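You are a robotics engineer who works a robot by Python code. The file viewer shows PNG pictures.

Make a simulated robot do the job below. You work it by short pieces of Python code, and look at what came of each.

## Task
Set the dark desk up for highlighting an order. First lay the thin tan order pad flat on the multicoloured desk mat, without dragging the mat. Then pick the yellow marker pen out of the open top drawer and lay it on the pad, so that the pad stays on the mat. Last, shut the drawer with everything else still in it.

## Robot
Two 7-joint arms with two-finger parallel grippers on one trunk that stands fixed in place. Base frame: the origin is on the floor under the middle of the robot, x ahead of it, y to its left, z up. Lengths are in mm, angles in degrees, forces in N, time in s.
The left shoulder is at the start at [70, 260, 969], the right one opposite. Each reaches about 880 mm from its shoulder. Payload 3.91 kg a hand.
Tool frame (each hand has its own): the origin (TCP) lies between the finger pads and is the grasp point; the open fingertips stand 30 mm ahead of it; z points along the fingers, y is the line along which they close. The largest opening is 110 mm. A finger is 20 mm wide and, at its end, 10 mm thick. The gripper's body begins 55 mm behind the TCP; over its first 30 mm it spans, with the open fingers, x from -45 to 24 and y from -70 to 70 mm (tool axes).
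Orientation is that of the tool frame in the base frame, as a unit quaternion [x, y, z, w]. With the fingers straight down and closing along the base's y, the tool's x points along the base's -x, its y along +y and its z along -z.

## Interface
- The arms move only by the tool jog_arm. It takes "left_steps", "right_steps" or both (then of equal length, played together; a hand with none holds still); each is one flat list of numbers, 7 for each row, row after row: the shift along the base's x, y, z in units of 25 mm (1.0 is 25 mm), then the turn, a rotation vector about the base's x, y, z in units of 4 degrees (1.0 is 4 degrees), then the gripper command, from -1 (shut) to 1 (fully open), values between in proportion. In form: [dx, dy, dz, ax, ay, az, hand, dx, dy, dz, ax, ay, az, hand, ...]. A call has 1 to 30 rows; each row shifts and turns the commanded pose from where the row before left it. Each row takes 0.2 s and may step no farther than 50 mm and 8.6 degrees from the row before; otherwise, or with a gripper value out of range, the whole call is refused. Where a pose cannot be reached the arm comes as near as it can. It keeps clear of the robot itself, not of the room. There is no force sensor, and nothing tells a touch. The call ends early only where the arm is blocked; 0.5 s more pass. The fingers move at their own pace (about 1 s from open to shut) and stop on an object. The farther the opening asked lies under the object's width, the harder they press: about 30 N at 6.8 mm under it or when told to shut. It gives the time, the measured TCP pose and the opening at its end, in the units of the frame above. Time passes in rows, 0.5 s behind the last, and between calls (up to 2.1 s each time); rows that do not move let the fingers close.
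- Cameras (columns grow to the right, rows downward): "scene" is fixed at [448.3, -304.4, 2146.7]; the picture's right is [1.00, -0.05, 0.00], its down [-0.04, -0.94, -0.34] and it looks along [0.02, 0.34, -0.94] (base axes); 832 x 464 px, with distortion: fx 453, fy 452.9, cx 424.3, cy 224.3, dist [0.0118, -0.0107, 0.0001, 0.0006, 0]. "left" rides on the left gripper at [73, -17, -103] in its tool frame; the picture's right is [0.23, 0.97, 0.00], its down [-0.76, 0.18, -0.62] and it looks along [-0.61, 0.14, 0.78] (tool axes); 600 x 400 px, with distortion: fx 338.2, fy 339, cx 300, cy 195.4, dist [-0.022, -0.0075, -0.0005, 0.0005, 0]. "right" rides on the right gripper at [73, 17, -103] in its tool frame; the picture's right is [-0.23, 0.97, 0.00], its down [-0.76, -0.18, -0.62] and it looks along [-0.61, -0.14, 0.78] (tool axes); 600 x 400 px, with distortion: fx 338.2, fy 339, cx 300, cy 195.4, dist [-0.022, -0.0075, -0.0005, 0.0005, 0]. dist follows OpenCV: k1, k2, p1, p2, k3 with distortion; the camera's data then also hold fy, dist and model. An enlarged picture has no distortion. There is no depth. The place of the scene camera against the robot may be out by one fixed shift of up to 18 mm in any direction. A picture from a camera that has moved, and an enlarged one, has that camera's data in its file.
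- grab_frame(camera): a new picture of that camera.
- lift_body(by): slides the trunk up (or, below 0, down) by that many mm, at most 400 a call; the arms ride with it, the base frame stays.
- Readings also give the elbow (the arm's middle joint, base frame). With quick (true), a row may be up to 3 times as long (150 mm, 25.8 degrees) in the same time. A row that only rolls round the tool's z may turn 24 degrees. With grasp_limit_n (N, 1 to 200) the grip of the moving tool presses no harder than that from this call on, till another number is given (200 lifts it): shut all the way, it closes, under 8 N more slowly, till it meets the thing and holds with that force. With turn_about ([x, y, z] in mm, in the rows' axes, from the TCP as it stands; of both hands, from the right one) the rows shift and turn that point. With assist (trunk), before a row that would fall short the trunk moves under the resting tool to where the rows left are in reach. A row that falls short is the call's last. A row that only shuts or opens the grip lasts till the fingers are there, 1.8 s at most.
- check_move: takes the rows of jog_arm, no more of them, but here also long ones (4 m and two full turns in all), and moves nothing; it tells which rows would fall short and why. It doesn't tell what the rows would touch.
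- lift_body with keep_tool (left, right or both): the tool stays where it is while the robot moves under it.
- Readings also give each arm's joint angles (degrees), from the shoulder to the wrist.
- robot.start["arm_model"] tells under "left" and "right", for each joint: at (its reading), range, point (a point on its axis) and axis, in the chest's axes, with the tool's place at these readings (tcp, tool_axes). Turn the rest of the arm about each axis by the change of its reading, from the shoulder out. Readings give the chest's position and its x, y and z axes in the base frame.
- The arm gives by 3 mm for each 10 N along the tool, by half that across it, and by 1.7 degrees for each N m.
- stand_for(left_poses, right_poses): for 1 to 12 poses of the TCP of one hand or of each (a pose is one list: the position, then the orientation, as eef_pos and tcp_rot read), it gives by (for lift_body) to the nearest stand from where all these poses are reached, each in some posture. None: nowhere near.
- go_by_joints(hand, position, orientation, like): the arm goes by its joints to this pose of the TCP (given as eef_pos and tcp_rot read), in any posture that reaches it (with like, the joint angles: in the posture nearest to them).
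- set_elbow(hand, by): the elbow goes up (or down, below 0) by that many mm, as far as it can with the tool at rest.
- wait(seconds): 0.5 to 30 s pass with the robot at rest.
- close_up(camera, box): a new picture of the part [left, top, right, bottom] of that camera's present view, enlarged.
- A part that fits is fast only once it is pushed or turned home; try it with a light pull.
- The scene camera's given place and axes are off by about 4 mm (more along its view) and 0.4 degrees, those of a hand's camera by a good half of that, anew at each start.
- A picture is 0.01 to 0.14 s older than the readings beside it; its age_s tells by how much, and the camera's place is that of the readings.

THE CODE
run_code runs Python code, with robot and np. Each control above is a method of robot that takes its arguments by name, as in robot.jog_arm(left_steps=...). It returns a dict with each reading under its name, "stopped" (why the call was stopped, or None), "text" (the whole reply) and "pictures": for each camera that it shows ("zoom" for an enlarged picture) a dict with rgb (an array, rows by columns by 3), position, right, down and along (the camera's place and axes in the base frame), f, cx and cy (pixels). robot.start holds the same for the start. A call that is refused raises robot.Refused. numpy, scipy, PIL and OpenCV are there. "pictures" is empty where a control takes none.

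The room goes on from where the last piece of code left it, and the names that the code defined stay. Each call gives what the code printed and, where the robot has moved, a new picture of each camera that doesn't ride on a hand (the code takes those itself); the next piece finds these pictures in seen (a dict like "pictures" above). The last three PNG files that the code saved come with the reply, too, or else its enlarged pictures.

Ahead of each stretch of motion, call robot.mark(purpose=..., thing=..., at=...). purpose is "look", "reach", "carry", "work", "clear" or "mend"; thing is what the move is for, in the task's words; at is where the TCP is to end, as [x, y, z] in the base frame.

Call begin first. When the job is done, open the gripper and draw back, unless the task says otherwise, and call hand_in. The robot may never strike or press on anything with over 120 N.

Request:
begin()

```text
The code runs in /workdir/runs/start0.
clock: 0.0
left_eef_pos: [521.6, 357.0, 1040.9]
left_tcp_rot: [0.001, 1.0, 0.0, 0.0]
left_gripper_width: 109.8
left_joint angles: [149.7, 22.8, -145.2, 78.7, -83.6, 55.5, 121.4]
left_elbow: [271.0, 389.7, 1262.3]
right_eef_pos: [315.6, -23.3, 936.9]
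right_tcp_rot: [0.001, 1.0, 0.0, 0.001]
right_gripper_width: 110.2
right_joint angles: [124.3, 4.9, -74.4, 123.7, -83.6, 37.9, -144.2]
right_elbow: [379.5, -263.2, 1189.8]
trunk travel left (down, up): [-479.0, 461.0]
chest position: [0.9, -0.3, 969.3]
chest axes: [[1.0, 0.0, -0.0002], [0.0, 1.0, -0.0001], [0.0002, 0.0001, 1.0]]
at 0 s; pictures: scene
```

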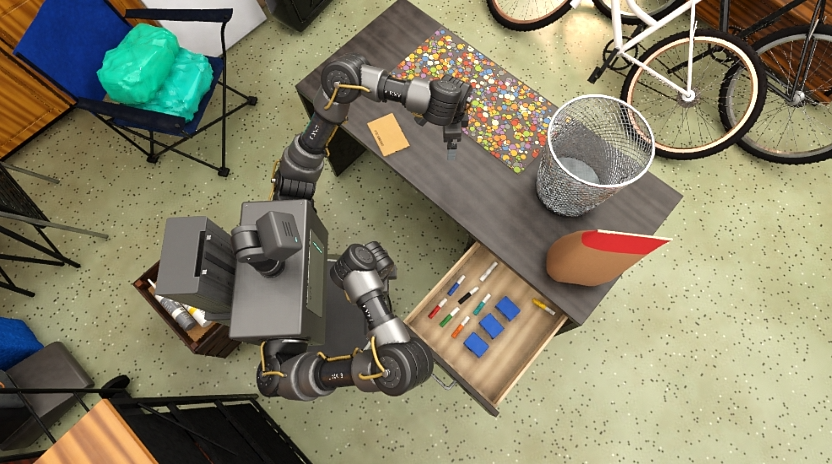

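```python
from PIL import Image
import numpy as np, cv2
print(robot.start.keys())
for k,v in robot.start.items():
    if k not in('pictures',): print(k, v)
sc=robot.start['pictures']['scene']
print({k:v for k,v in sc.items() if k!='rgb'})
def save(p,n): Image.fromarray(p['rgb']).save(n)
L0=robot.grab_frame(camera='left')['pictures']['left']; save(L0,'l0.png')
R0=robot.grab_frame(camera='right')['pictures']['right']; save(R0,'r0.png')
print({k:v for k,v in L0.items() if k!='rgb'})
Z=robot.close_up(camera='scene',box=[280,0,700,234])['pictures']['zoom']; save(Z,'z0.png')
print({k:v for k,v in Z.items() if k!='rgb'}, Z['rgb'].shape)
```

```text
dict_keys(['stopped', 'text', 'clock', 'left_eef_pos', 'left_tcp_rot', 'left_gripper_width', 'left_joint angles', 'left_elbow', 'right_eef_pos', 'right_tcp_rot', 'right_gripper_width', 'right_joint angles', 'right_elbow', 'trunk travel left (down, up)', 'chest position', 'chest axes', 'pictures', 'arm_model'])
stopped None
text clock: 0.0
left_eef_pos: [521.6, 357.0, 1040.9]
left_tcp_rot: [0.001, 1.0, 0.0, 0.0]
left_gripper_width: 109.8
left_joint angles: [149.7, 22.8, -145.2, 78.7, -83.6, 55.5, 121.4]
left_elbow: [271.0, 389.7, 1262.3]
right_eef_pos: [315.6, -23.3, 936.9]
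right_tcp_rot: [0.001, 1.0, 0.0, 0.001]
right_gripper_width: 110.2
right_joint angles: [124.3, 4.9, -74.4, 123.7, -83.6, 37.9, -144.2]
right_elbow: [379.5, -263.2, 1189.8]
trunk travel left (down, up): [-479.0, 461.0]
chest position: [0.9, -0.3, 969.3]
chest axes: [[1.0, 0.0, -0.0002], [0.0, 1.0, -0.0001], [0.0002, 0.0001, 1.0]]
clock 0.0
left_eef_pos [521.6, 357.0, 1040.9]
left_tcp_rot [0.001, 1.0, 0.0, 0.0]
left_gripper_width 109.8
left_joint angles [149.7, 22.8, -145.2, 78.7, -83.6, 55.5, 121.4]
left_elbow [271.0, 389.7, 1262.3]
right_eef_pos [315.6, -23.3, 936.9]
right_tcp_rot [0.001, 1.0, 0.0, 0.001]
right_gripper_width 110.2
right_joint angles [124.3, 4.9, -74.4, 123.7, -83.6, 37.9, -144.2]
right_elbow [379.5, -263.2, 1189.8]
trunk travel left (down, up) [-479.0, 461.0]
chest position [0.9, -0.3, 969.3]
chest axes [[1.0, 0.0, -0.0002], [0.0, 1.0, -0.0001], [0.0002, 0.0001, 1.0]]
arm_model {'left': {'at': [149.69, 22.8, -145.22, 78.65, -83.65, 55.52, 121.36], 'range': [[-66.0, 170.0], [-23.0, 147.0], [-147.0, 147.0], [2.0, 144.0], [-84.0, 84.0], [-115.0, 115.0], [-172.0, 172.0]], 'point': [[69.8, 187.7, 0.1], [69.8, 260.0, 0.1], [122.6, 304.0, 90.5], [271.3, 390.3, 294.4], [488.4, 303.4, 305.4], [521.6, 358.0, 261.6], [521.7, 358.0, 206.6]], 'axis': [[0.0, -1.0, -0.0001], [-0.8634, -0.0001, 0.5045], [-0.4651, -0.3875, -0.796], [0.3319, 0.7572, -0.5625], [-0.2945, -0.4834, -0.8244], [-0.854, 0.5203, -0.0001], [-0.0002, -0.0001, 1.0]], 'slides': [False, False, False, False, False, False, False], 'tcp': [521.7, 358.0, 71.6], 'tool_axes': [[-1.0, -0.0001, -0.0002], [-0.0001, 1.0, 0.0001], [0.0002, 0.0001, -1.0]]}, 'right': {'at': [124.25, 4.88, -74.38, 123.65, -83.65, 37.92, -144.2], 'range': [[-66.0, 170.0], [-23.0, 147.0], [-147.0, 147.0], [2.0, 144.0], [-84.0, 84.0],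 [-115.0, 115.0], [-172.0, 172.0]], 'point': [[69.8, -187.9, 0.1], [69.8, -260.3, 0.1], [163.3, -269.9, 63.7], [378.8, -262.7, 220.6], [276.6, -52.1, 219.5], [315.3, -24.2, 158.5], [315.4, -24.1, 103.5]], 'axis': [[0.0, -1.0, -0.0001], [0.563, 0.0001, -0.8265], [0.8235, -0.0852, 0.5609], [-0.5611, -0.2684, 0.783], [0.639, 0.4608, 0.6159], [-0.585, 0.8111, 0.0001], [0.0013, 0.0011, -1.0]], 'slides': [False, False, False, False, False, False, False], 'tcp': [315.5, -24.0, -31.5], 'tool_axes': [[-1.0, -0.0001, -0.0013], [-0.0001, 1.0, 0.0011], [0.0013, 0.0011, -1.0]]}}
{'position': array([ 448.3, -304.4, 2146.7]), 'right': array([ 0.9989, -0.0466,  0.    ]), 'down': array([-0.0438, -0.9404, -0.3372]), 'along': array([ 0.0157,  0.3368, -0.9415]), 'f': 453.0, 'cx': 424.3, 'cy': 224.3, 'fy': 452.9, 'dist': array([ 0.0118, -0.0107,  0.0001,  0.0006,  0.    ]), 'model': 'radial', 'age_s': 0.07}
{'position': array([ 449. ,  340.7, 1141.1]), 'right': array([-2.283e-01,  9.736e-01, -3.000e-04]), 'down': array([0.7608, 0.1786, 0.624 ]), 'along': array([ 0.6075,  0.1423, -0.7815]), 'f': 338.2, 'cx': 300.0, 'cy': 195.4, 'fy': 339.0, 'dist': array([-0.022 , -0.0075, -0.0005,  0.0005,  0.    ]), 'model': 'radial', 'age_s': 0.024}
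{'position': array([ 448.3, -304.4, 2146.7]), 'right': array([ 0.9989, -0.0466,  0.    ]), 'down': array([-0.0438, -0.9404, -0.3372]), 'along': array([ 0.0157,  0.3368, -0.9415]), 'f': 893.8, 'cx': 287.3, 'cy': 441.6, 'age_s': 0.07} (461, 832, 3)
at 0 s; pictures: l0.png, r0.png, z0.png
```

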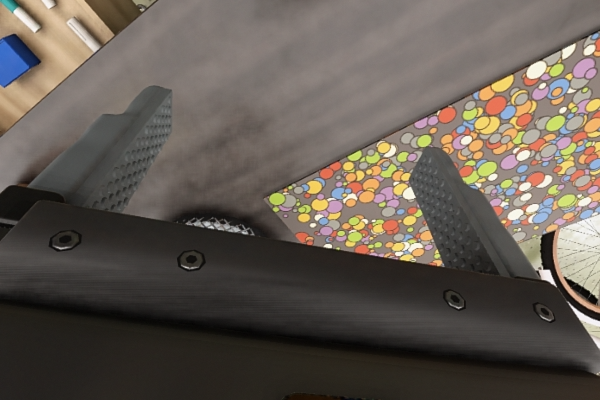

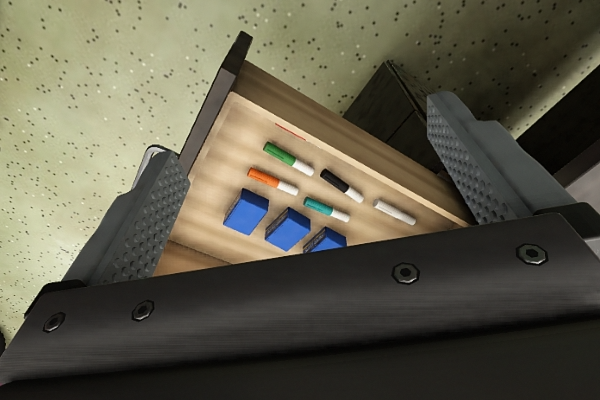

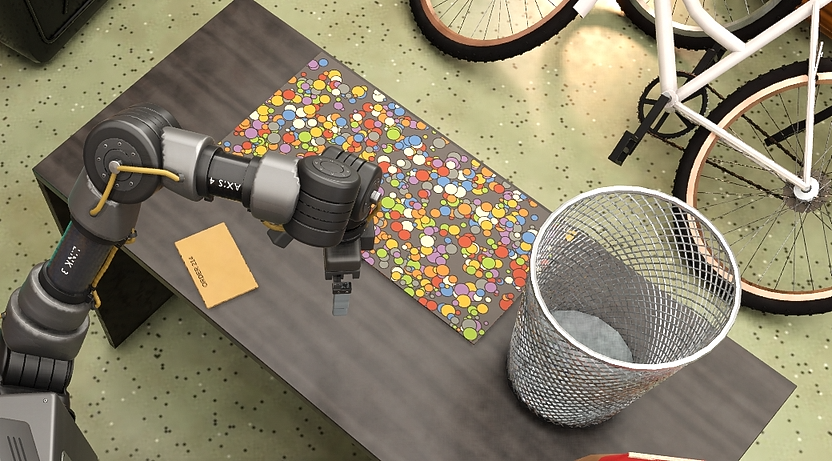

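```python
Z1=robot.close_up(camera='scene',box=[340,95,450,175])['pictures']['zoom']; save(Z1,'z1.png')
Z2=robot.close_up(camera='scene',box=[390,225,610,425])['pictures']['zoom']; save(Z2,'z2.png')
Z3=robot.close_up(camera='scene',box=[490,265,600,345])['pictures']['zoom']; save(Z3,'z3.png')
for z in (Z1,Z2,Z3): print({k:v for k,v in z.items() if k in('f','cx','cy')}, z['rgb'].shape)
```

```text
{'f': 2611.9, 'cx': 584.9, 'cy': 744.8} (461, 832, 3)
{'f': 1045.4, 'cx': 241.7, 'cy': -1.6} (461, 832, 3)
{'f': 2609.2, 'cx': -277.7, 'cy': -233.9} (461, 832, 3)
at 0 s; pictures: z1.png, z2.png, z3.png
```

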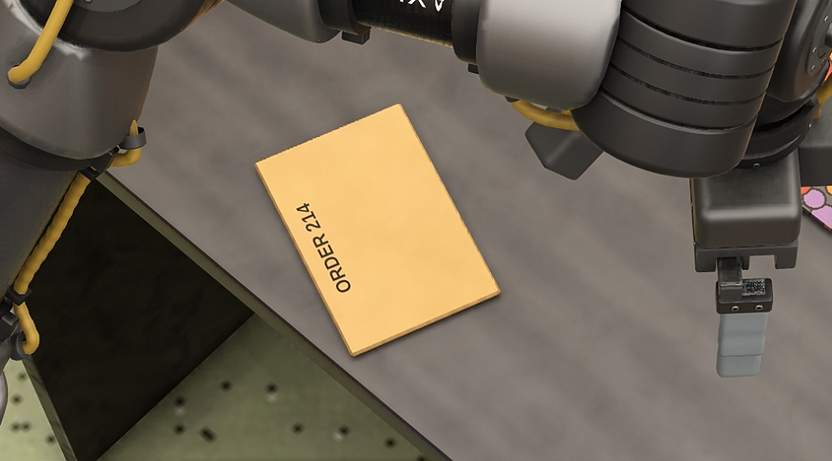

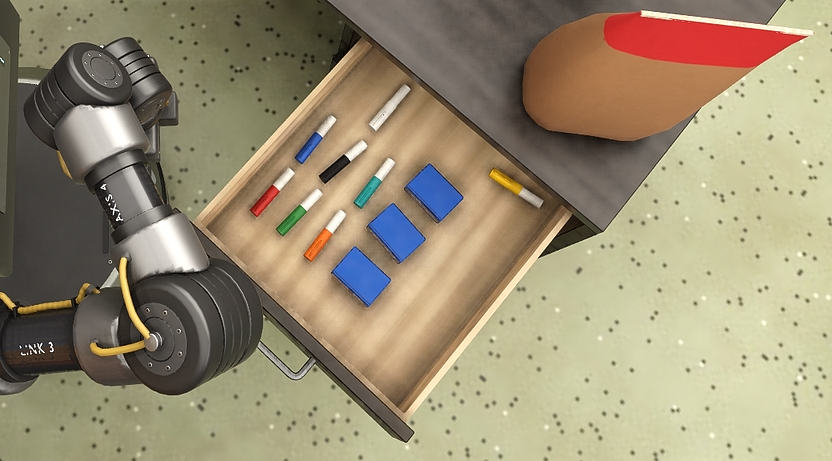

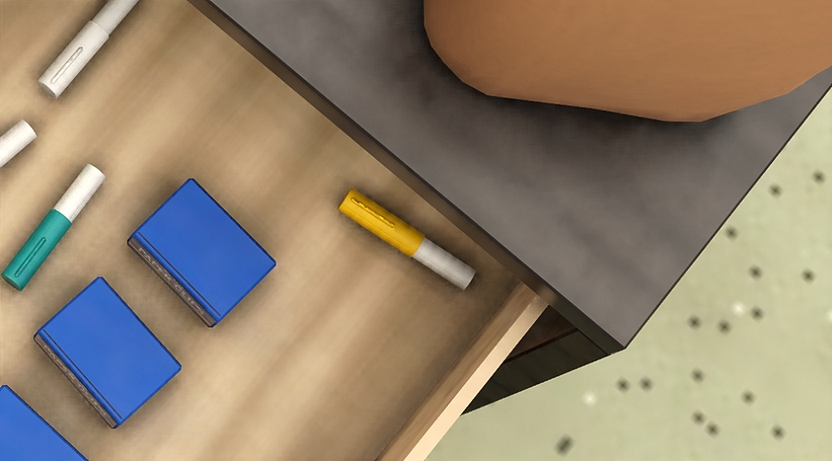

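```python
def ray(p,u,v):
    fy=p.get('fy',p['f'])
    if 'dist' in p and p['dist'] is not None:
        K=np.array([[p['f'],0,p['cx']],[0,fy,p['cy']],[0,0,1.]])
        x,y=cv2.undistortPoints(np.array([[[u,v]]],float),K,np.array(p['dist'],float))[0,0]
    else: x,y=(u-p['cx'])/p['f'],(v-p['cy'])/fy
    d=np.array(p['along'])+x*np.array(p['right'])+y*np.array(p['down'])
    return np.array(p['position'],float),d/np.linalg.norm(d)
def onz(p,u,v,z):
    o,d=ray(p,u,v); return o+d*(z-o[2])/d[2]
def tri(*obs):
    A=np.zeros((3,3));b=np.zeros(3);rs=[ray(*o) for o in obs]
    for o,d in rs:
        M=np.eye(3)-np.outer(d,d);A+=M;b+=M@o
    X=np.linalg.solve(A,b)
    return X,[round(float(np.linalg.norm(np.cross(X-o,d))),1) for o,d in rs]
def proj(p,X):
    X=np.array(X,float)-p['position']; c=np.array([X@p['right'],X@p['down'],X@p['along']])
    fy=p.get('fy',p['f'])
    if 'dist' in p:
        K=np.array([[p['f'],0,p['cx']],[0,fy,p['cy']],[0,0,1.]])
        return cv2.projectPoints(c[None],np.zeros(3),np.zeros(3),K,np.array(p['dist'],float))[0][0,0]
    return np.array([p['cx']+p['f']*c[0]/c[2],p['cy']+fy*c[1]/c[2]])
np.set_printoptions(precision=1,suppress=True)
ZL=robot.close_up(camera='left',box=[230,130,410,250])['pictures']['zoom']; save(ZL,'zl.png')
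ZS=robot.close_up(camera='scene',box=[470,120,580,190])['pictures']['zoom']; save(ZS,'zs.png')
ZR=robot.close_up(camera='right',box=[130,20,490,260])['pictures']['zoom']; save(ZR,'zr.png')
print(ZL['rgb'].shape,ZR['rgb'].shape)
```

```text
(396, 600, 3) (396, 600, 3)
at 0 s; pictures: zl.png, zs.png, zr.png
```

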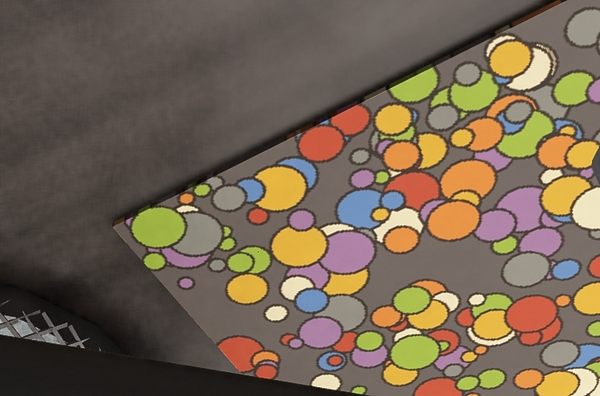

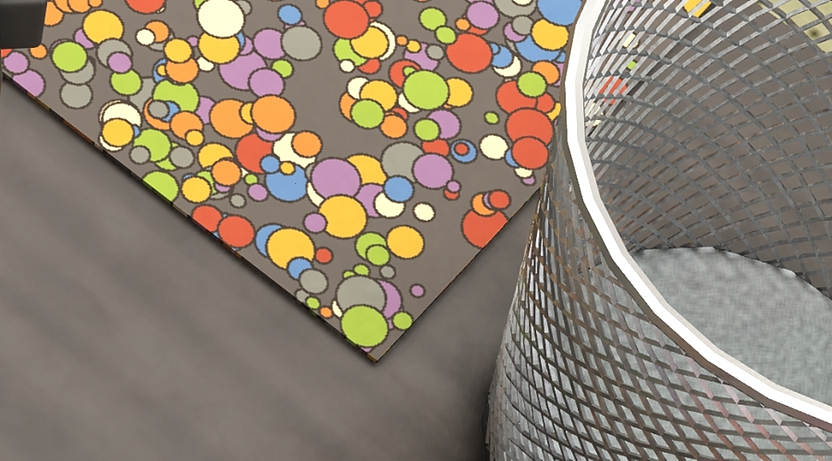

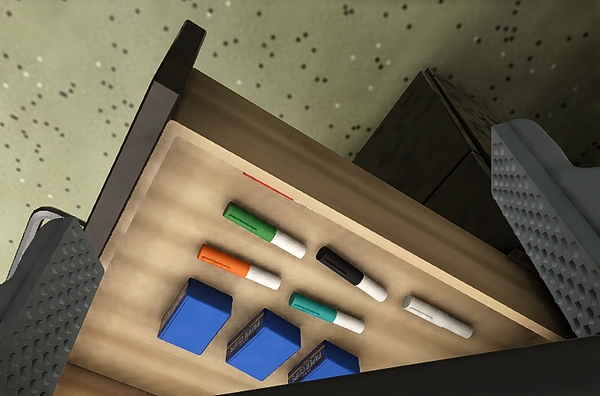

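```python
for n,a,b in [('corner',(113,225),(376,359)),('green',(157,227),(364,326)),('yel',(247,289),(406,242)),('blue',(312,300),(398,189)),('orangebig',(454,219),(272,114)),('yel2',(510,58),(117,133)),('red',(532,313),(469,52))]:
    print(n,tri((ZL,*a),(ZS,*b)))
print()
for n,a,b in [('green cap end',(226,208),(280,232)),('green tip',(303,252),(319,192)),('orange end',(199,252),(308,257)),('orange tip',(279,284),(343,213)),('teal',(291,299),(358,204)),('teal tip',(364,327),(392,161)),('white',(405,301),(373,127)),('white tip',(471,333),(408,88)),('black',(319,252),(323,179))]:
    print(n,tri((ZR,*a),(Z2,*b)))
```

```text
corner (array([804.3, 367.5, 718.5]), [8.1, 8.1])
green (array([801.4, 388.6, 716.4]), [7.4, 7.4])
yel (array([832.7, 441.3, 712.3]), [5.3, 5.3])
blue (array([834. , 476.4, 709.2]), [4.0, 4.0])
orangebig (array([774.5, 535.8, 694.3]), [2.9, 2.9])
yel2 (array([689.6, 537.4, 674.8]), [4.6, 4.6])
red (array([931.4, 662.6, 563.8]), [9.0, 9.0])

green cap end (array([ 509. , -116.9,  557.9]), [9.6, 9.6])
green tip (array([575.4, -56.4, 557. ]), [4.4, 4.4])
orange end (array([ 547.2, -156.5,  568.9]), [9.9, 9.9])
orange tip (array([608.5, -90.2, 561.5]), [4.6, 4.6])
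teal (array([631.2, -80. , 564.2]), [6.4, 6.4])
teal tip (array([691.5, -11.5, 561.1]), [0.3, 0.3])
white (array([667.5,  41.6, 556.2]), [2.3, 2.3])
white tip (array([727.5, 106.1, 562.5]), [4.2, 4.2])
black (array([582.6, -38.3, 553.5]), [6.3, 6.3])
at 0 s; pictures: none, as the robot has not moved
```

```python
for X in ([511.6,292,1010.9],[531.6,292,1010.9],[511.6,302,1010.9]): print(proj(Z1,X))
ZF=robot.close_up(camera='scene',box=[425,115,480,165])['pictures']['zoom']; save(ZF,'zf.png')
for X in ([511.6,292,1010.9],[531.6,292,1010.9],[511.6,302,1010.9]): print(proj(ZF,X))
# rectify onto plane
def rect(p,z,x0,x1,y0,y1,s=2.0):
    xs=np.arange(x0,x1,1/s); ys=np.arange(y1,y0,-1/s)
    XX,YY=np.meshgrid(xs,ys); P=np.stack([XX,YY,np.full_like(XX,z)],-1)-p['position']
    a=P@p['right'];b=P@p['down'];c=P@p['along']; x=a/c;y=b/c
    if 'dist' in p:
        k1,k2,p1,p2,k3=p['dist']; r2=x*x+y*y; g=1+k1*r2+k2*r2*r2
        x,y=x*g+2*p1*x*y+p2*(r2+2*x*x), y*g+p1*(r2+2*y*y)+2*p2*x*y
    u=p['cx']+p['f']*x; v=p['cy']+p.get('fy',p['f'])*y
    u[c<=0]=-1
    return cv2.remap(p['rgb'],u.astype('f4'),v.astype('f4'),cv2.INTER_CUBIC)
ZM=robot.close_up(camera='scene',box=[390,20,580,185])['pictures']['zoom']
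ZL2=robot.close_up(camera='left',box=[250,30,600,280])['pictures']['zoom']
a=rect(ZM,740,500,900,330,800,1.5); b=rect(ZL2,740,500,900,330,800,1.5)
Image.fromarray(np.hstack([a,b])).save('rect.png')
```

```text
[657.7 373.7]
[698.7 372. ]
[656.6 355.4]
[272.5 413.7]
[338.2 411. ]
[270.7 384.5]
at 0 s; pictures: zf.png, rect.png
```

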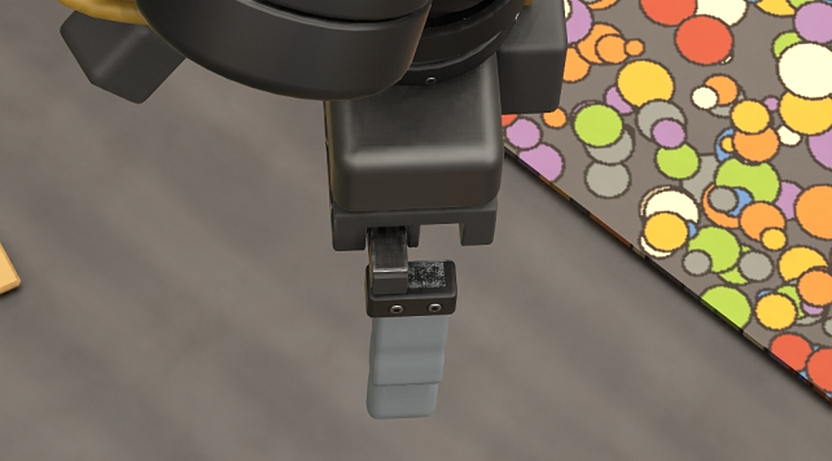

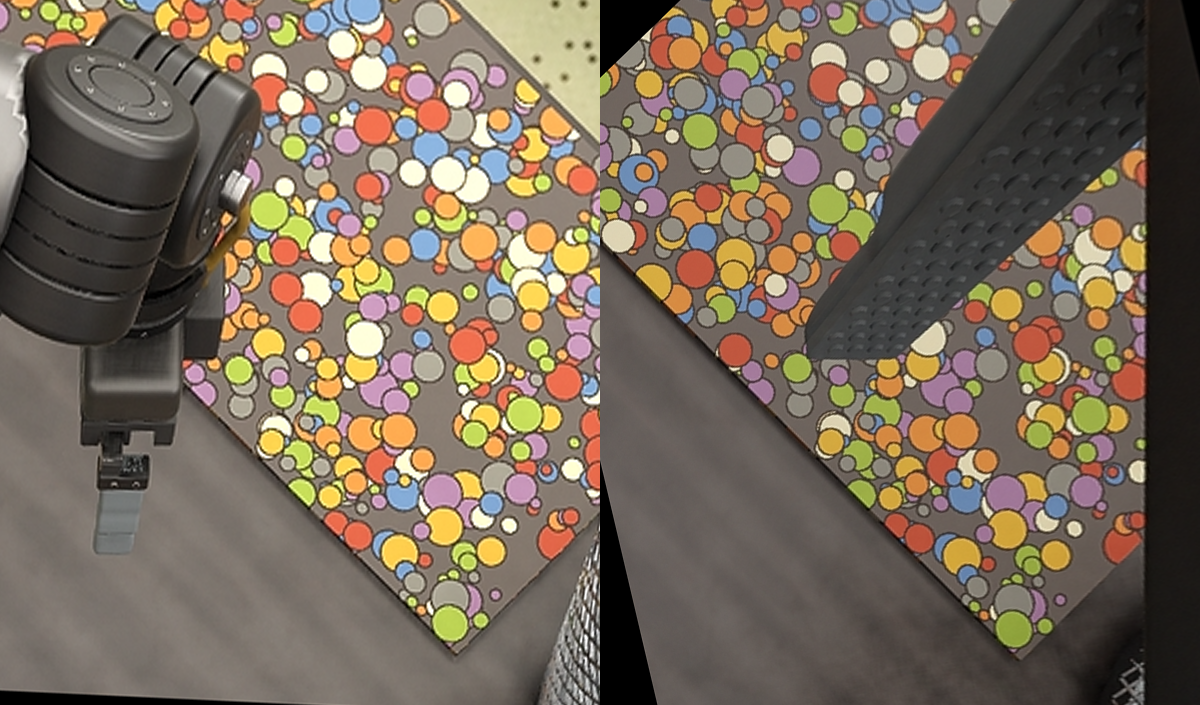

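```python
from scipy.optimize import least_squares
from scipy.spatial.transform import Rotation as Rot
s=1.5
ga=a.astype('f4'); gb=b.astype('f4')
M=[]
for yy in range(30,660,40):
  for xx in range(20,560,40):
    t=gb[yy-18:yy+18,xx-18:xx+18]
    if t.shape[:2]!=(36,36) or (t.max(2)-t.min(2)).mean()<35 or t.max(2).min()<25: continue
    x0=max(0,xx+10-18);y0=max(0,yy-30-18)
    w=ga[y0:yy+30+18,x0:xx+70+18]
    if w.shape[0]<40 or w.shape[1]<40: continue
    r=cv2.matchTemplate(w,t,cv2.TM_CCOEFF_NORMED); _,mx,_,loc=cv2.minMaxLoc(r)
    if mx>0.88 and 0<loc[0]<r.shape[1]-1 and 0<loc[1]<r.shape[0]-1:
        i,j=loc[1],loc[0]
        dx=0.5*(r[i,j-1]-r[i,j+1])/(r[i,j-1]-2*mx+r[i,j+1]); dy=0.5*(r[i-1,j]-r[i+1,j])/(r[i-1,j]-2*mx+r[i+1,j])
        xa=x0+j+dx+18; ya=y0+i+dy+18
        M.append((proj(ZM,[500+xa/s,800-ya/s,740]),proj(ZL2,[500+xx/s,800-yy/s,740])))
print(len(M))
def adj(p,d):
    q=dict(p); R=Rot.from_rotvec(np.radians(d[3:6])); q['position']=np.array(p['position'])+d[:3]
    for k in('right','down','along'): q[k]=R.apply(p[k])
    return q
MK=[((226,208),(280,232)),((303,252),(319,192)),((199,252),(308,257)),((279,284),(343,213)),((291,299),(358,204)),((364,327),(392,161)),((405,301),(373,127)),((471,333),(408,88)),((319,252),(323,179))]
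def res(x):
    S=x[:6];Lc=x[6:12];Rc=x[12:18];zm,zk=x[18:20]
    r=[]
    zm_,zl_=adj(ZM,S),adj(ZL2,Lc)
    for pa,pb in M: r+=list((onz(zm_,*pa,zm)-onz(zl_,*pb,zm))[:2]/1.0)
    z2,zr=adj(Z2,S),adj(ZR,Rc)
    for pr,ps in MK: r+=list((onz(z2,*ps,zk)-onz(zr,*pr,zk))[:2]/3)
    r+=list((proj(adj(ZF,S),[521.6,292,1010.9])-[401,417])/5)
    r+=list(S[:3]/11)+list(S[3:]/0.3)+list(Lc[:3]/1.7)+list(Lc[3:]/0.17)+list(Rc[:3]/1.7)+list(Rc[3:]/.17)
    return np.array(r)
f=least_squares(res,np.r_[np.zeros(18),740,560],loss='soft_l1')
np.set_printoptions(precision=2)
print(f.x, np.abs(f.fun).max(), np.sqrt(np.diag(np.linalg.inv(f.jac.T@f.jac))))
print(f.fun[-38:])
SA=f.x[:6]
```

```text
45
[-19.74   1.12   2.44   0.04   0.49   0.02   0.42   0.09   0.07  -0.02
   0.     0.04   0.49  -0.19  -0.11  -0.01  -0.03  -0.05 754.51 603.95] 2.0342604682753063 [6.79 5.57 6.66 0.19 0.28 0.16 1.41 1.49 1.62 0.13 0.15 0.15 1.74 1.6
 1.7  0.16 0.17 0.17 3.04 5.59]
[ 0.42  0.38 -0.43 -0.59 -0.3   1.03 -0.36 -0.82  0.02  0.68 -0.02 -1.59
  0.88  0.55 -0.17 -2.03  0.82  0.69  0.37  0.02 -1.79  0.1   0.22  0.13
  1.63  0.08  0.25  0.05  0.04 -0.11  0.02  0.24  0.29 -0.11 -0.06 -0.04
 -0.17 -0.31]
at 0 s; pictures: none, as the robot has not moved
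```

```python
np.set_printoptions(precision=1)
z1,z2,z3,z0=[adj(z,SA) for z in (Z1,Z2,Z3,Z)]
S0=adj(sc,SA)
zd=751
padpx=[(255,163),(399,103),(500,291),(352,353)]
pc=np.array([onz(z1,*p,zd+6) for p in padpx]); print(pc, pc.mean(0))
for i in range(4):
    e=pc[(i+1)%4]-pc[i]; print(np.linalg.norm(e),np.degrees(np.arctan2(e[1],e[0])))
print('desk edge')
de=[onz(z1,105,172,zd),onz(z1,452,460,zd),onz(z3,208,0,zd),onz(z3,625,348,zd),onz(z0,33,170,zd),onz(z0,796,385,zd)]
for d in de: print(d)
e=de[3]-de[4]; print(np.degrees(np.arctan2(e[1],e[0])),np.linalg.norm(e))
print('mat',[onz(z0,*p,754) for p in [(321,52),(476,344),(222,146),(576,232)]])
print('marker',onz(z3,345,199,604),onz(z3,469,279,604))
for zz in (680,700,720):
  print('drawer',zz,[onz(z2,*p,zz) for p in [(197,222),(362,40),(570,213),(407,424),(408,441)]])
ZB=robot.close_up(camera='scene',box=[530,190,690,310])['pictures']['zoom']; save(ZB,'zb.png')
ZH=robot.close_up(camera='scene',box=[395,310,525,420])['pictures']['zoom']; save(ZH,'zh.png')
ZP=robot.close_up(camera='scene',box=[362,108,418,160])['pictures']['zoom']; save(ZP,'zp.png')
```

```text
[[254.3 586.1 757. ]
 [343.9 624.6 757. ]
 [401.9 489.1 757. ]
 [311.9 451.6 757. ]] [328.  537.9 757. ]
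97.52383974276195 23.228950762265498
147.37480025463586 -66.80737574293441
97.53354191739771 -157.37872060710444
146.34039491762118 113.19071653400451
desk edge
[160.7 588.3 751. ]
[369.4 380.7 751. ]
[700.5  48.1 751. ]
[ 898.6 -150.   751. ]
[-10.4 760.4 751. ]
[1303.8  257.1  751. ]
-45.04215103109824 1286.4916585928052
mat [array([ 543.3, 1005.7,  754. ]), array([772.6, 359.2, 754. ]), array([344.2, 793.4, 754. ]), array([978.6, 572.5, 754. ])]
marker [796.9 -39.8 604. ] [863.4 -90.  604. ]
drawer 680 [array([ 363.2, -102.7,  680. ]), array([614. , 149.7, 680. ]), array([ 880.5, -114.9,  680. ]), array([ 628. , -374.9,  680. ]), array([ 627.3, -395.3,  680. ])]
drawer 700 [array([ 364.1, -105.4,  700. ]), array([611.5, 143.6, 700. ]), array([ 874.3, -117.5,  700. ]), array([ 625.3, -373.9,  700. ]), array([ 624.6, -394. ,  700. ])]
drawer 720 [array([ 365. , -108.2,  720. ]), array([608.9, 137.4, 720. ]), array([ 868.2, -120. ,  720. ]), array([ 622.6, -372.9,  720. ]), array([ 621.8, -392.7,  720. ])]
at 0 s; pictures: zb.png, zh.png, zp.png
```

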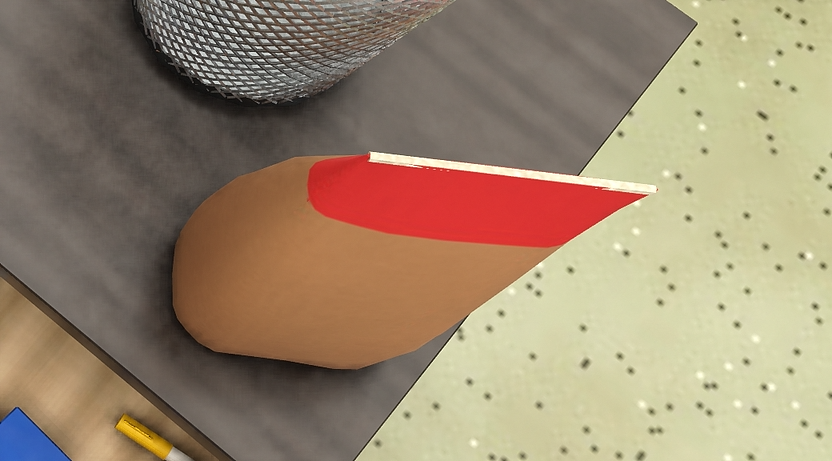

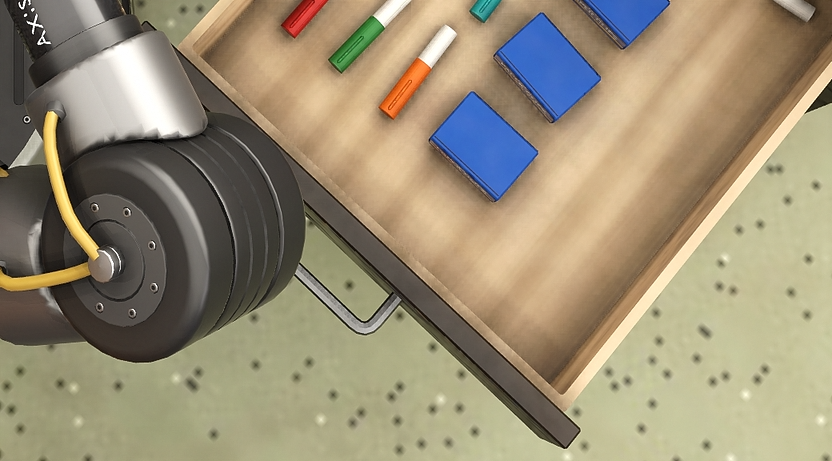

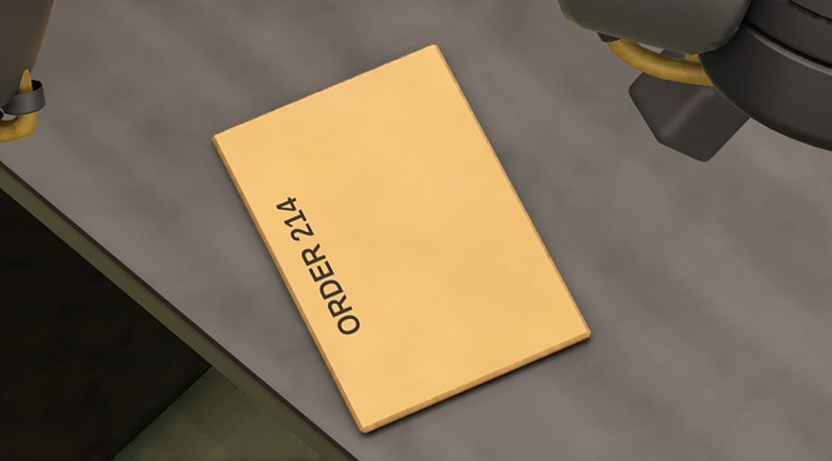

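```python
ZL3=robot.close_up(camera='left',box=[0,0,210,140])['pictures']['zoom']; save(ZL3,'zl3.png')
ZR2=robot.close_up(camera='right',box=[320,40,600,240])['pictures']['zoom']; save(ZR2,'zr2.png')
ZR3=robot.close_up(camera='right',box=[100,20,340,200])['pictures']['zoom']; save(ZR3,'zr3.png')
U=np.array([1,-1,0])/2**.5; N=np.array([1,1,0])/2**.5
def un(X): X=np.array(X); return np.array([X@U,X@N,X[2]])
def xyz(u,n,z): return u*U+n*N+np.array([0,0,z])
```

```text
at 0 s; pictures: zl3.png, zr2.png, zr3.png
```

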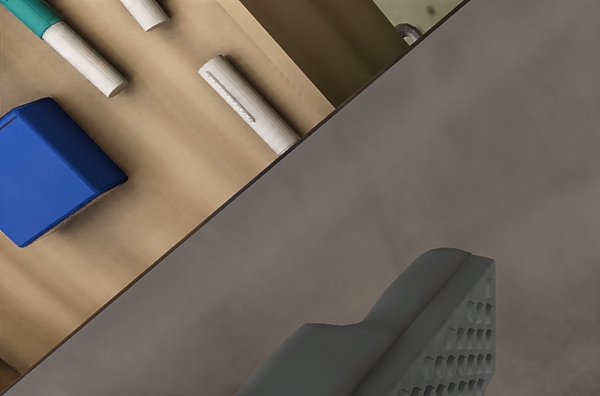

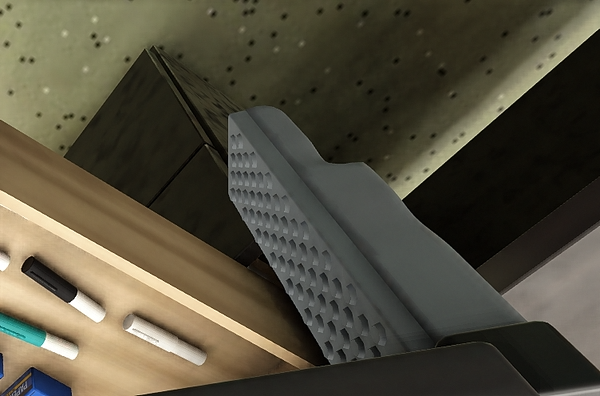

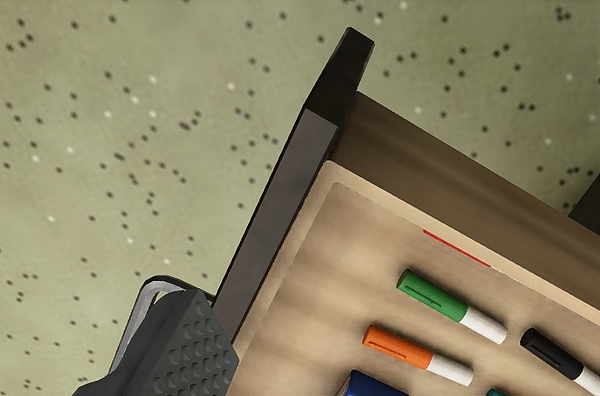

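```python
def T(*o):
    X,e=tri(*o); return un(X),e
print('teal tip',T((ZL3,118,88),(ZR2,76,353)),T((ZL3,118,88),(z2,392,161)))
print('black tip',T((ZL3,157,24),(ZR2,102,315)))
print('white cap end',T((ZL3,210,64),(ZR2,127,323)),T((ZL3,210,64),(z2,373,127)))
zh=adj(ZH,SA); zb=adj(ZB,SA)
print('front panel top left inner corner',T((ZR3,337,126),(zh,172,42)))
print('wall top outer at front',T((ZR3,329,161),(zh,180,46)))
for zz in (680,690,700,710,720):
    print(zz,'wall outer top L,R,S',un(onz(ZL3,300,72,zz)),un(onz(ZR3,329,161,zz)),un(onz(ZR3,600,314,zz)),un(onz(z2,280,123,zz)),un(onz(zh,180,46,zz)))
for zz in (700,710,720,730):
    print(zz,'panel',un(onz(ZR3,305,108,zz)),un(onz(ZR3,337,126,zz)),un(onz(zh,580,431,zz)),un(onz(zh,567,447,zz)))
for zz in (745,751,757):
    print(zz,'desk edge',un(onz(ZL3,10,391,zz)),un(onz(ZL3,468,3,zz)),un(onz(ZR2,502,296,zz)),un(onz(ZR2,600,225,zz)))
for zz in (620,650,680):
    print(zz,'handle',un(onz(zh,365,328,zz)),un(onz(zh,397,297,zz)),un(onz(ZR3,150,283,zz)),un(onz(ZR3,212,300,zz)))
print('bag',[un(onz(zb,*p,770)) for p in [(175,300),(215,350),(350,368)]])
for zz in (950,1000,1050,1100): print(zz,onz(zb,370,157,zz),onz(zb,657,190,zz))
```

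```text
teal tip (array([467.7, 450. , 606.3]), [1.0, 1.0]) (array([472.2, 449.4, 599.3]), [1.0, 1.0])
black tip (array([421.5, 442.8, 605.9]), [0.4, 0.4])
white cap end (array([417.5, 468.3, 603.3]), [1.3, 1.3]) (array([418.1, 469.2, 601.3]), [1.4, 1.4])
front panel top left inner corner (array([318.9, 178. , 677. ]), [2.5, 2.5])
wall top outer at front (array([328.3, 180.1, 697.1]), [1.1, 1.1])
680 wall outer top L,R,S [335.5 505.  680. ] [335.7 179.6 680. ] [336.1 352.9 680. ] [321.7 366.1 680. ] [326.1 182.2 680. ]
690 wall outer top L,R,S [329.9 506.1 690. ] [331.3 179.3 690. ] [331.7 347.7 690. ] [323.  364.2 690. ] [327.4 181.6 690. ]
700 wall outer top L,R,S [324.3 507.3 700. ] [326.9 178.9 700. ] [327.3 342.6 700. ] [324.3 362.3 700. ] [328.7 181.  700. ]
710 wall outer top L,R,S [318.7 508.4 710. ] [322.5 178.6 710. ] [322.9 337.4 710. ] [325.7 360.4 710. ] [330.  180.3 710. ]
720 wall outer top L,R,S [313.  509.6 720. ] [318.1 178.2 720. ] [318.5 332.3 720. ] [327.  358.5 720. ] [331.3 179.7 720. ]
700 panel [309.9 159.1 700. ] [309.7 175.  700. ] [720.  175.6 700. ] [719.8 161.4 700. ]
710 panel [306.  159.3 710. ] [305.8 174.8 710. ] [718.6 175.  710. ] [718.4 160.9 710. ]
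720 panel [302.1 159.6 720. ] [301.9 174.6 720. ] [717.2 174.4 720. ] [717.  160.4 720. ]
730 panel [298.2 159.8 730. ] [298.  174.3 730. ] [715.8 173.8 730. ] [715.6 159.9 730. ]
745 desk edge [539.3 530.2 745. ] [225.3 530.5 745. ] [211.3 541.3 745. ] [156.1 540.5 745. ]
751 desk edge [532.3 530.6 751. ] [223.  530.9 751. ] [210.6 533.8 751. ] [156.5 533.  751. ]
757 desk edge [525.2 531.  757. ] [220.8 531.3 757. ] [209.8 526.2 757. ] [156.9 525.4 757. ]
620 handle [565.8 126.9 620. ] [569.1 159.9 620. ] [500.1 116.4 620. ] [491.3 155.5 620. ]
650 handle [564.8 126.2 650. ] [568.1 158.5 650. ] [477.1 120.  650. ] [468.8 156.3 650. ]
680 handle [563.9 125.4 680. ] [567.1 157.1 680. ] [454.  123.6 680. ] [446.4 157.2 680. ]
bag [array([556.4, 595.2, 770. ]), array([605.1, 583.8, 770. ]), array([693.6, 644.4, 770. ])]
950 [919.5  83.3 950. ] [1120.5   48.3  950. ]
1000 [ 899.    67.2 1000. ] [1091.6   33.7 1000. ]
1050 [ 878.5   51.1 1050. ] [1062.8   19.  1050. ]
1100 [ 858.   35. 1100.] [1033.9    4.3 1100. ]
at 0 s; pictures: none, as the robot has not moved
```

```python
AM=robot.start['arm_model']
def fk(side,q,chest=np.array([0.9,-0.3,969.3]),full=False):
    m=AM[side]; R=np.eye(3); t=np.zeros(3); pts=[];axs=[]
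    for i in range(7):
        p=np.array(m['point'][i]);a=np.array(m['axis'][i]);a=a/np.linalg.norm(a)
        pts.append(R@p+t+chest); axs.append(R@a)
        Ri=Rot.from_rotvec(a*np.radians(q[i]-m['at'][i])).as_matrix()
        t=R@(p-Ri@p)+t; R=R@Ri
    P=R@np.array(m['tcp'])+t+chest; Q=R@np.array(m['tool_axes']).T
    return (P,Q,np.array(pts),np.array(axs)) if full else (P,Q)
q=np.array(AM['left']['at'])
for e in (2,10,20,30,45,60,78):
    q2=q.copy();q2[3]=e; P,Q,pts,axs=fk('left',q2,full=True); print(e,np.linalg.norm(pts[5]-pts[1]),np.linalg.norm(pts[4]-pts[1]))
P,Q,pts,axs=fk('left',q,full=True); print(pts, [np.linalg.norm(pts[i+1]-pts[i]) for i in range(6)])
print('lower drawer corner')
def onplane(p,uv,nrm,c):
    o,d=ray(p,*uv); return o+d*(c-o@nrm)/(d@nrm)
for uv in [(204,145),(147,48),(153,46),(212,148),(248,268),(262,260),(480,268),(598,30)]: print(uv,un(onplane(ZR2,uv,U,310)), un(onz(ZR2,*uv,0)))
print('wall far',un(onz(ZR,560,338,697)),'white tip',un(onz(ZR2,204,358,603)))
# hand body in tool frame
Ltool={'position':np.array([73,-17,-103.]),'right':np.array([.2283,.9736,0]),'down':np.array([-.7608,.1786,-.624]),'along':np.array([-.6075,.1423,.7815]),'f':338.2,'fy':339,'cx':300,'cy':195.4,'dist':L0['dist']}
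for uv in [(40,200),(0,235),(552,281),(598,370),(300,243),(0,303),(590,378)]: print(uv,onplane(Ltool,uv,np.array([1,0,0.]),24))
for uv in [(171,90),(150,87),(104,115),(125,115),(30,185),(0,190),(122,210)]: print('finger',uv,onplane(Ltool,uv,np.array([1,0,0.]),10))
save(robot.close_up(camera='scene',box=[390,60,500,165])['pictures']['zoom'],'h1.png')
save(robot.close_up(camera='scene',box=[320,230,420,320])['pictures']['zoom'],'h2.png')
```

```text
2 624.772556040118 611.4939730593413
10 626.9354398269173 613.7153871042658
20 625.6148925537068 612.5246633216377
30 619.8361289315365 606.937351066131
45 602.9350075881256 590.432843624682
60 576.4813946690253 564.4936248427057
78 532.9377452612647 521.6901107044329
[[  70.7  187.4  969.4]
 [  70.7  259.7  969.4]
 [ 123.5  303.7 1059.8]
 [ 272.2  390.  1263.7]
 [ 489.3  303.1 1274.7]
 [ 522.5  357.7 1230.9]
 [ 522.6  357.7 1175.9]] [np.float64(72.30000000000001), np.float64(113.5605565326271), np.float64(266.7106859501507), np.float64(234.1047201574543), np.float64(77.47154316263477), np.float64(55.00009090901601)]
lower drawer corner
(204, 145) [310.  548.4 349.2] [377.4 740.8   0. ]
(147, 48) [310.  564.  -32.6] [305.9 552.    0. ]
(153, 46) [310.  593.9 -95.9] [298.7 557.9   0. ]
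(212, 148) [310.  565.1 338. ] [374.2 756.3   0. ]
(248, 268) [310.  488.6 636.9] [520.4 994.9   0. ]
(262, 260) [310.  520.6 601.4] [ 492.7 1003.8    0. ]
(480, 268) [ 310.  1713.4 -286. ] [ 281.2 1380.2    0. ]
(598, 30) [ 310.  -331.  1585.6] [ -79.1 1120.1    0. ]
wall far [327.9 542.7 697. ] white tip [414.3 556.  603. ]
(40, 200) [ 24.  -54.9 -55.5]
(0, 235) [ 24.  -56.  -64.8]
(552, 281) [ 24.   55.  -54.7]
(598, 370) [ 24.   51.4 -75.7]
(300, 243) [ 24.   -5.5 -55.4]
(0, 303) [ 24.  -48.7 -76.4]
(590, 378) [ 24.   48.3 -77.4]
finger (171, 90) [ 10.  -56.6  31.5]
finger (150, 87) [ 10.  -64.5  30.2]
finger (104, 115) [ 10.  -70.1   1.9]
finger (125, 115) [ 10.  -64.2   4.6]
finger (30, 185) [ 10.  -70.7 -37.5]
finger (0, 190) [ 10.  -75.5 -40.9]
finger (122, 210) [ 10.  -47.3 -40.6]
at 0 s; pictures: h1.png, h2.png
```

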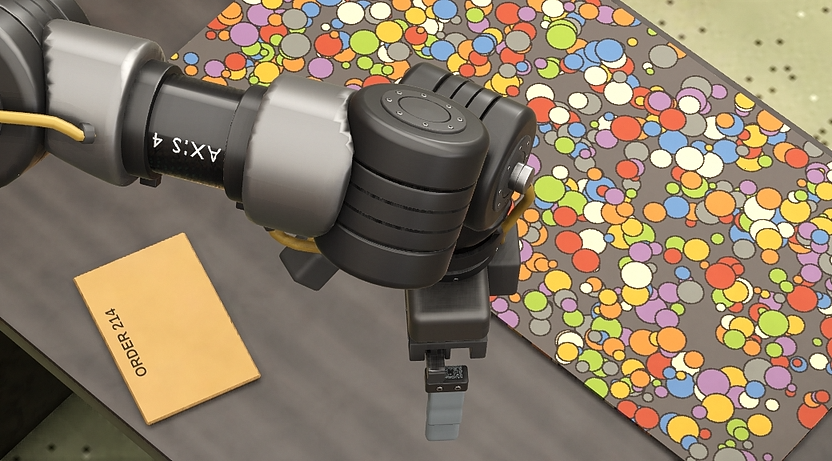

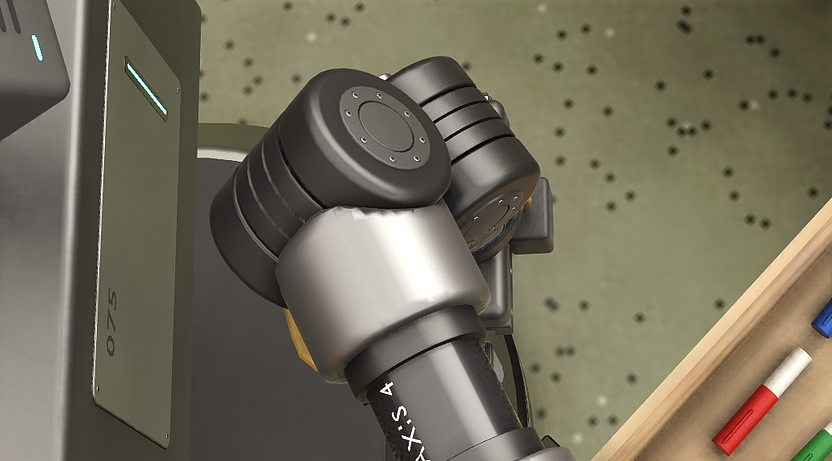

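```python
def ori(psi,th,flip=False,roll=0):
    # fingers point toward azimuth psi, leaning th from straight down; camera beneath/behind unless flip
    R0=np.array([[-1,0,0],[0,1,0],[0,0,-1.]]).T
    R=Rot.from_euler('z',psi,degrees=True).as_matrix()@Rot.from_euler('x',roll,degrees=True).as_matrix()@Rot.from_euler('y',-th,degrees=True).as_matrix()@R0
    if flip: R=R@np.diag([-1,-1,1])
    return R
def ik(side,P,R,q0,cz=969.3,freez=False,reg=0.0,marg=2):
    rg=np.array(AM[side]['range']); lo=np.r_[rg[:,0]+marg,490]; hi=np.r_[rg[:,1]-marg,1430]
    x0=np.clip(np.r_[q0,cz],lo+1e-3,hi-1e-3)
    def r(x):
        p,Q=fk(side,x[:7],np.array([0.9,-0.3,x[7] if freez else cz]))
        return np.r_[p-P,Rot.from_matrix(Q@R.T).as_rotvec()*300,reg*(x-x0)]
    f=least_squares(r,x0,bounds=(lo,hi),max_nfev=80)
    return f.x,np.linalg.norm(f.fun[:6])
rng=np.random.default_rng(0)
def best(side,P,R,cz=969.3,freez=False,n=6):
    rg=np.array(AM[side]['range']); out=[]
    for i in range(n):
        q0=np.array(AM[side]['at']) if i==0 else rng.uniform(rg[:,0],rg[:,1])
        x,e=ik(side,P,R,q0,cz,freez); out.append((e,x))
        if e<0.5: break
    return min(out,key=lambda t:t[0])
def quat(R): return [float(v) for v in Rot.from_matrix(R).as_quat()]
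import time; t0=time.time()
tip=np.array([808,-48,603.])
for side in('left','right'):
  for psi in(-20,0,20):
    for th in(30,45,60):
        R=ori(psi,th,True); P=tip-R[:,2]*18
        e,x=best(side,P,R,750,True,3)
        print(side,psi,th,round(e,1),x)
print(time.time()-t0)
```

```text
left -20 30 18.6 [  98.6  -21.  -145.    21.   -36.3   35.5  -36.2  801.3]
left -20 45 0.0 [  71.7  -13.7  -21.2   44.6  -30.5  -67.  -140.4  748.6]
left -20 60 0.0 [ 82.5   1.3 -66.   58.  -40.4 -41.6 -89.2 720.5]
left 0 30 15.6 [  81.1  -21.   -23.    17.7  -16.4  -69.4 -134.2  797.6]
left 0 45 0.0 [ 86.4 -16.9 -64.   21.9 -45.9 -45.9 -82.5 788.8]
left 0 60 0.0 [ 93.1  -9.9 -94.2  45.9 -47.9 -41.6 -48.7 749.8]
left 20 30 36.7 [  79.2  -21.   -30.8   22.   -16.7  -76.4 -111.7  803.7]
left 20 45 14.5 [  79.3  -21.   -46.3   26.6  -13.8  -74.4 -105.2  774.2]
left 20 60 0.0 [ 82.7 -20.4 -63.9  29.2 -18.8 -72.6 -89.4 734.3]
right -20 30 242.7 [-64.  145.   74.9  96.2 -54.9  -9.3 -15.  673.7]
right -20 45 0.0 [ 75.3 -11.2 -68.1  25.5 -36.6 -56.4 -73.  901.5]
right -20 60 0.0 [  56.4  -21.   -37.5   31.7   46.5  -45.2 -162.4  895.6]
right 0 30 0.0 [ 77.4 -21.   -9.   29.7  36.1 -77.9 166.2 765.3]
right 0 45 0.0 [  62.3   -1.8  -42.5   52.6  -24.7  -64.6 -116.   874.7]
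right 0 60 0.0 [ 124.8   -4.9 -129.6   60.   -46.3   -5.3  -18.2  576. ]
right 20 30 0.0 [  92.5  -14.9 -127.    11.   -50.2   28.6  -63.9  835.1]
right 20 45 0.0 [ 88.7   7.7 -82.1  52.7 -51.8 -21.7 -75.7 791.6]
right 20 60 0.0 [ 89.3  14.  -69.8  67.7 -49.3 -34.1 -78.7 672. ]
3.7894763946533203
at 0 s; pictures: none, as the robot has not moved
```

```python
from scipy.spatial.transform import Slerp
ST=dict(robot.start)
def upd(r):
    global ST
    for k,v in r.items():
        if k not in('pictures','text'): ST[k]=v
    return r
def cur(side): return np.array(ST[side+'_eef_pos'],float),Rot.from_quat(ST[side+'_tcp_rot']).as_matrix()
def G(w): return float(np.clip(w/55-1,-1,1))
def path(side,wps,g0,step=35,ang=7,n=None,start=None,rnd=40):
    # wps: list of (P,R,grip); corners rounded, eased at both ends
    P0,R0=start if start is not None else cur(side)
    Ps=[P0]+[np.array(w[0],float) for w in wps]; Rs=[R0]+[w[1] for w in wps]; gs=[g0]+[w[2] for w in wps]
    d=[max(np.linalg.norm(Ps[i+1]-Ps[i])/step,np.degrees(Rot.from_matrix(Rs[i+1]@Rs[i].T).magnitude())/ang,1e-3) for i in range(len(wps))]
    s=np.r_[0,np.cumsum(d)]; L=s[-1]
    if n is None: n=int(np.ceil(L+2))
    k=min(2.0,n/2); w=np.minimum(1,np.minimum((np.arange(n)+.5)/k,(n-np.arange(n)-.5)/k)); t=np.cumsum(w)/w.sum()*L; t[-1]=L
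    sl=Slerp(s,Rot.from_matrix(np.array(Rs))); Pa=np.array(Ps)
    def at(x):
        h=min(rnd/step,x,L-x); xs=np.clip(x+np.linspace(-h,h,9),0,L)
        return np.array([np.interp(xs,s,Pa[:,j]).mean() for j in range(3)]),sl(xs).mean()
    rows=[];pp,pr=P0,Rot.from_matrix(R0); poses=[]
    for x in t:
        p,r=at(min(x,L))
        rows.append(list((p-pp)/25)+list(np.degrees((r*pr.inv()).as_rotvec())/4)+[float(np.interp(x,s,gs))]); pp,pr=p,r; poses.append((p,r.as_matrix()))
    path.poses=poses
    return np.array(rows)
def fl(rows): return [float(v) for v in np.array(rows).ravel()]
def show(r,side):
    P,R=cur(side); print('stopped',r.get('stopped'),'| P',P,'z',np.round(R[:,2],3).tolist(),'y',np.round(R[:,1],3).tolist(),'w',ST[side+'_gripper_width'],'q',ST[side+'_joint angles'],'el',ST[side+'_elbow'],'chest',ST['chest position'])
def jog(side,rows,**k):
    r=upd(robot.jog_arm(**{side+'_steps':fl(rows)},**k)); show(r,side); return r
Rp=ori(-67,0)
rows=path('left',[([335,531,915],Rp,1)],1)
print(len(rows)); 
Rm=ori(-135,0)
rows2=path('left',[([328,538,900],Rp,1),([328,538,783],Rp,1),([328,538,850],Rp,1),(xyz(-120,900,850),Rm,1),(xyz(-120,900,786),Rm,1)],1,n=28,rnd=1)
print(robot.check_move(left_steps=fl(rows2))['text'])
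for nn in(880,900,920): print(nn,best('left',xyz(-120,nn,786),Rm))
```

```text
12
left hand would fall short: row 7, 8, 9, 10, 22, 23, 24, 25 (row 7: joint 3, 5 at its end (1 is at the shoulder); short by 30.0 mm and 7.0 degrees; another posture of the arm reaches the last pose; with assist the robot looks for a place from which the rows are in reach)
880 (np.float64(1.2906953289828816e-06), array([  78.2,   40.1,  -13.6,   19. ,   66.9, -112.9,  122.6,  969.3]))
900 (np.float64(0.3859622478693857), array([  68.3,   41.7,    5.3,   36.8,   24.7, -112.4,  160.9,  969.3]))
920 (np.float64(17.32298373959308), array([-64. , 138.9, -17.1,  40.9,  -0.8,  66.7,   0.3, 969.3]))
at 0 s; pictures: scene
```

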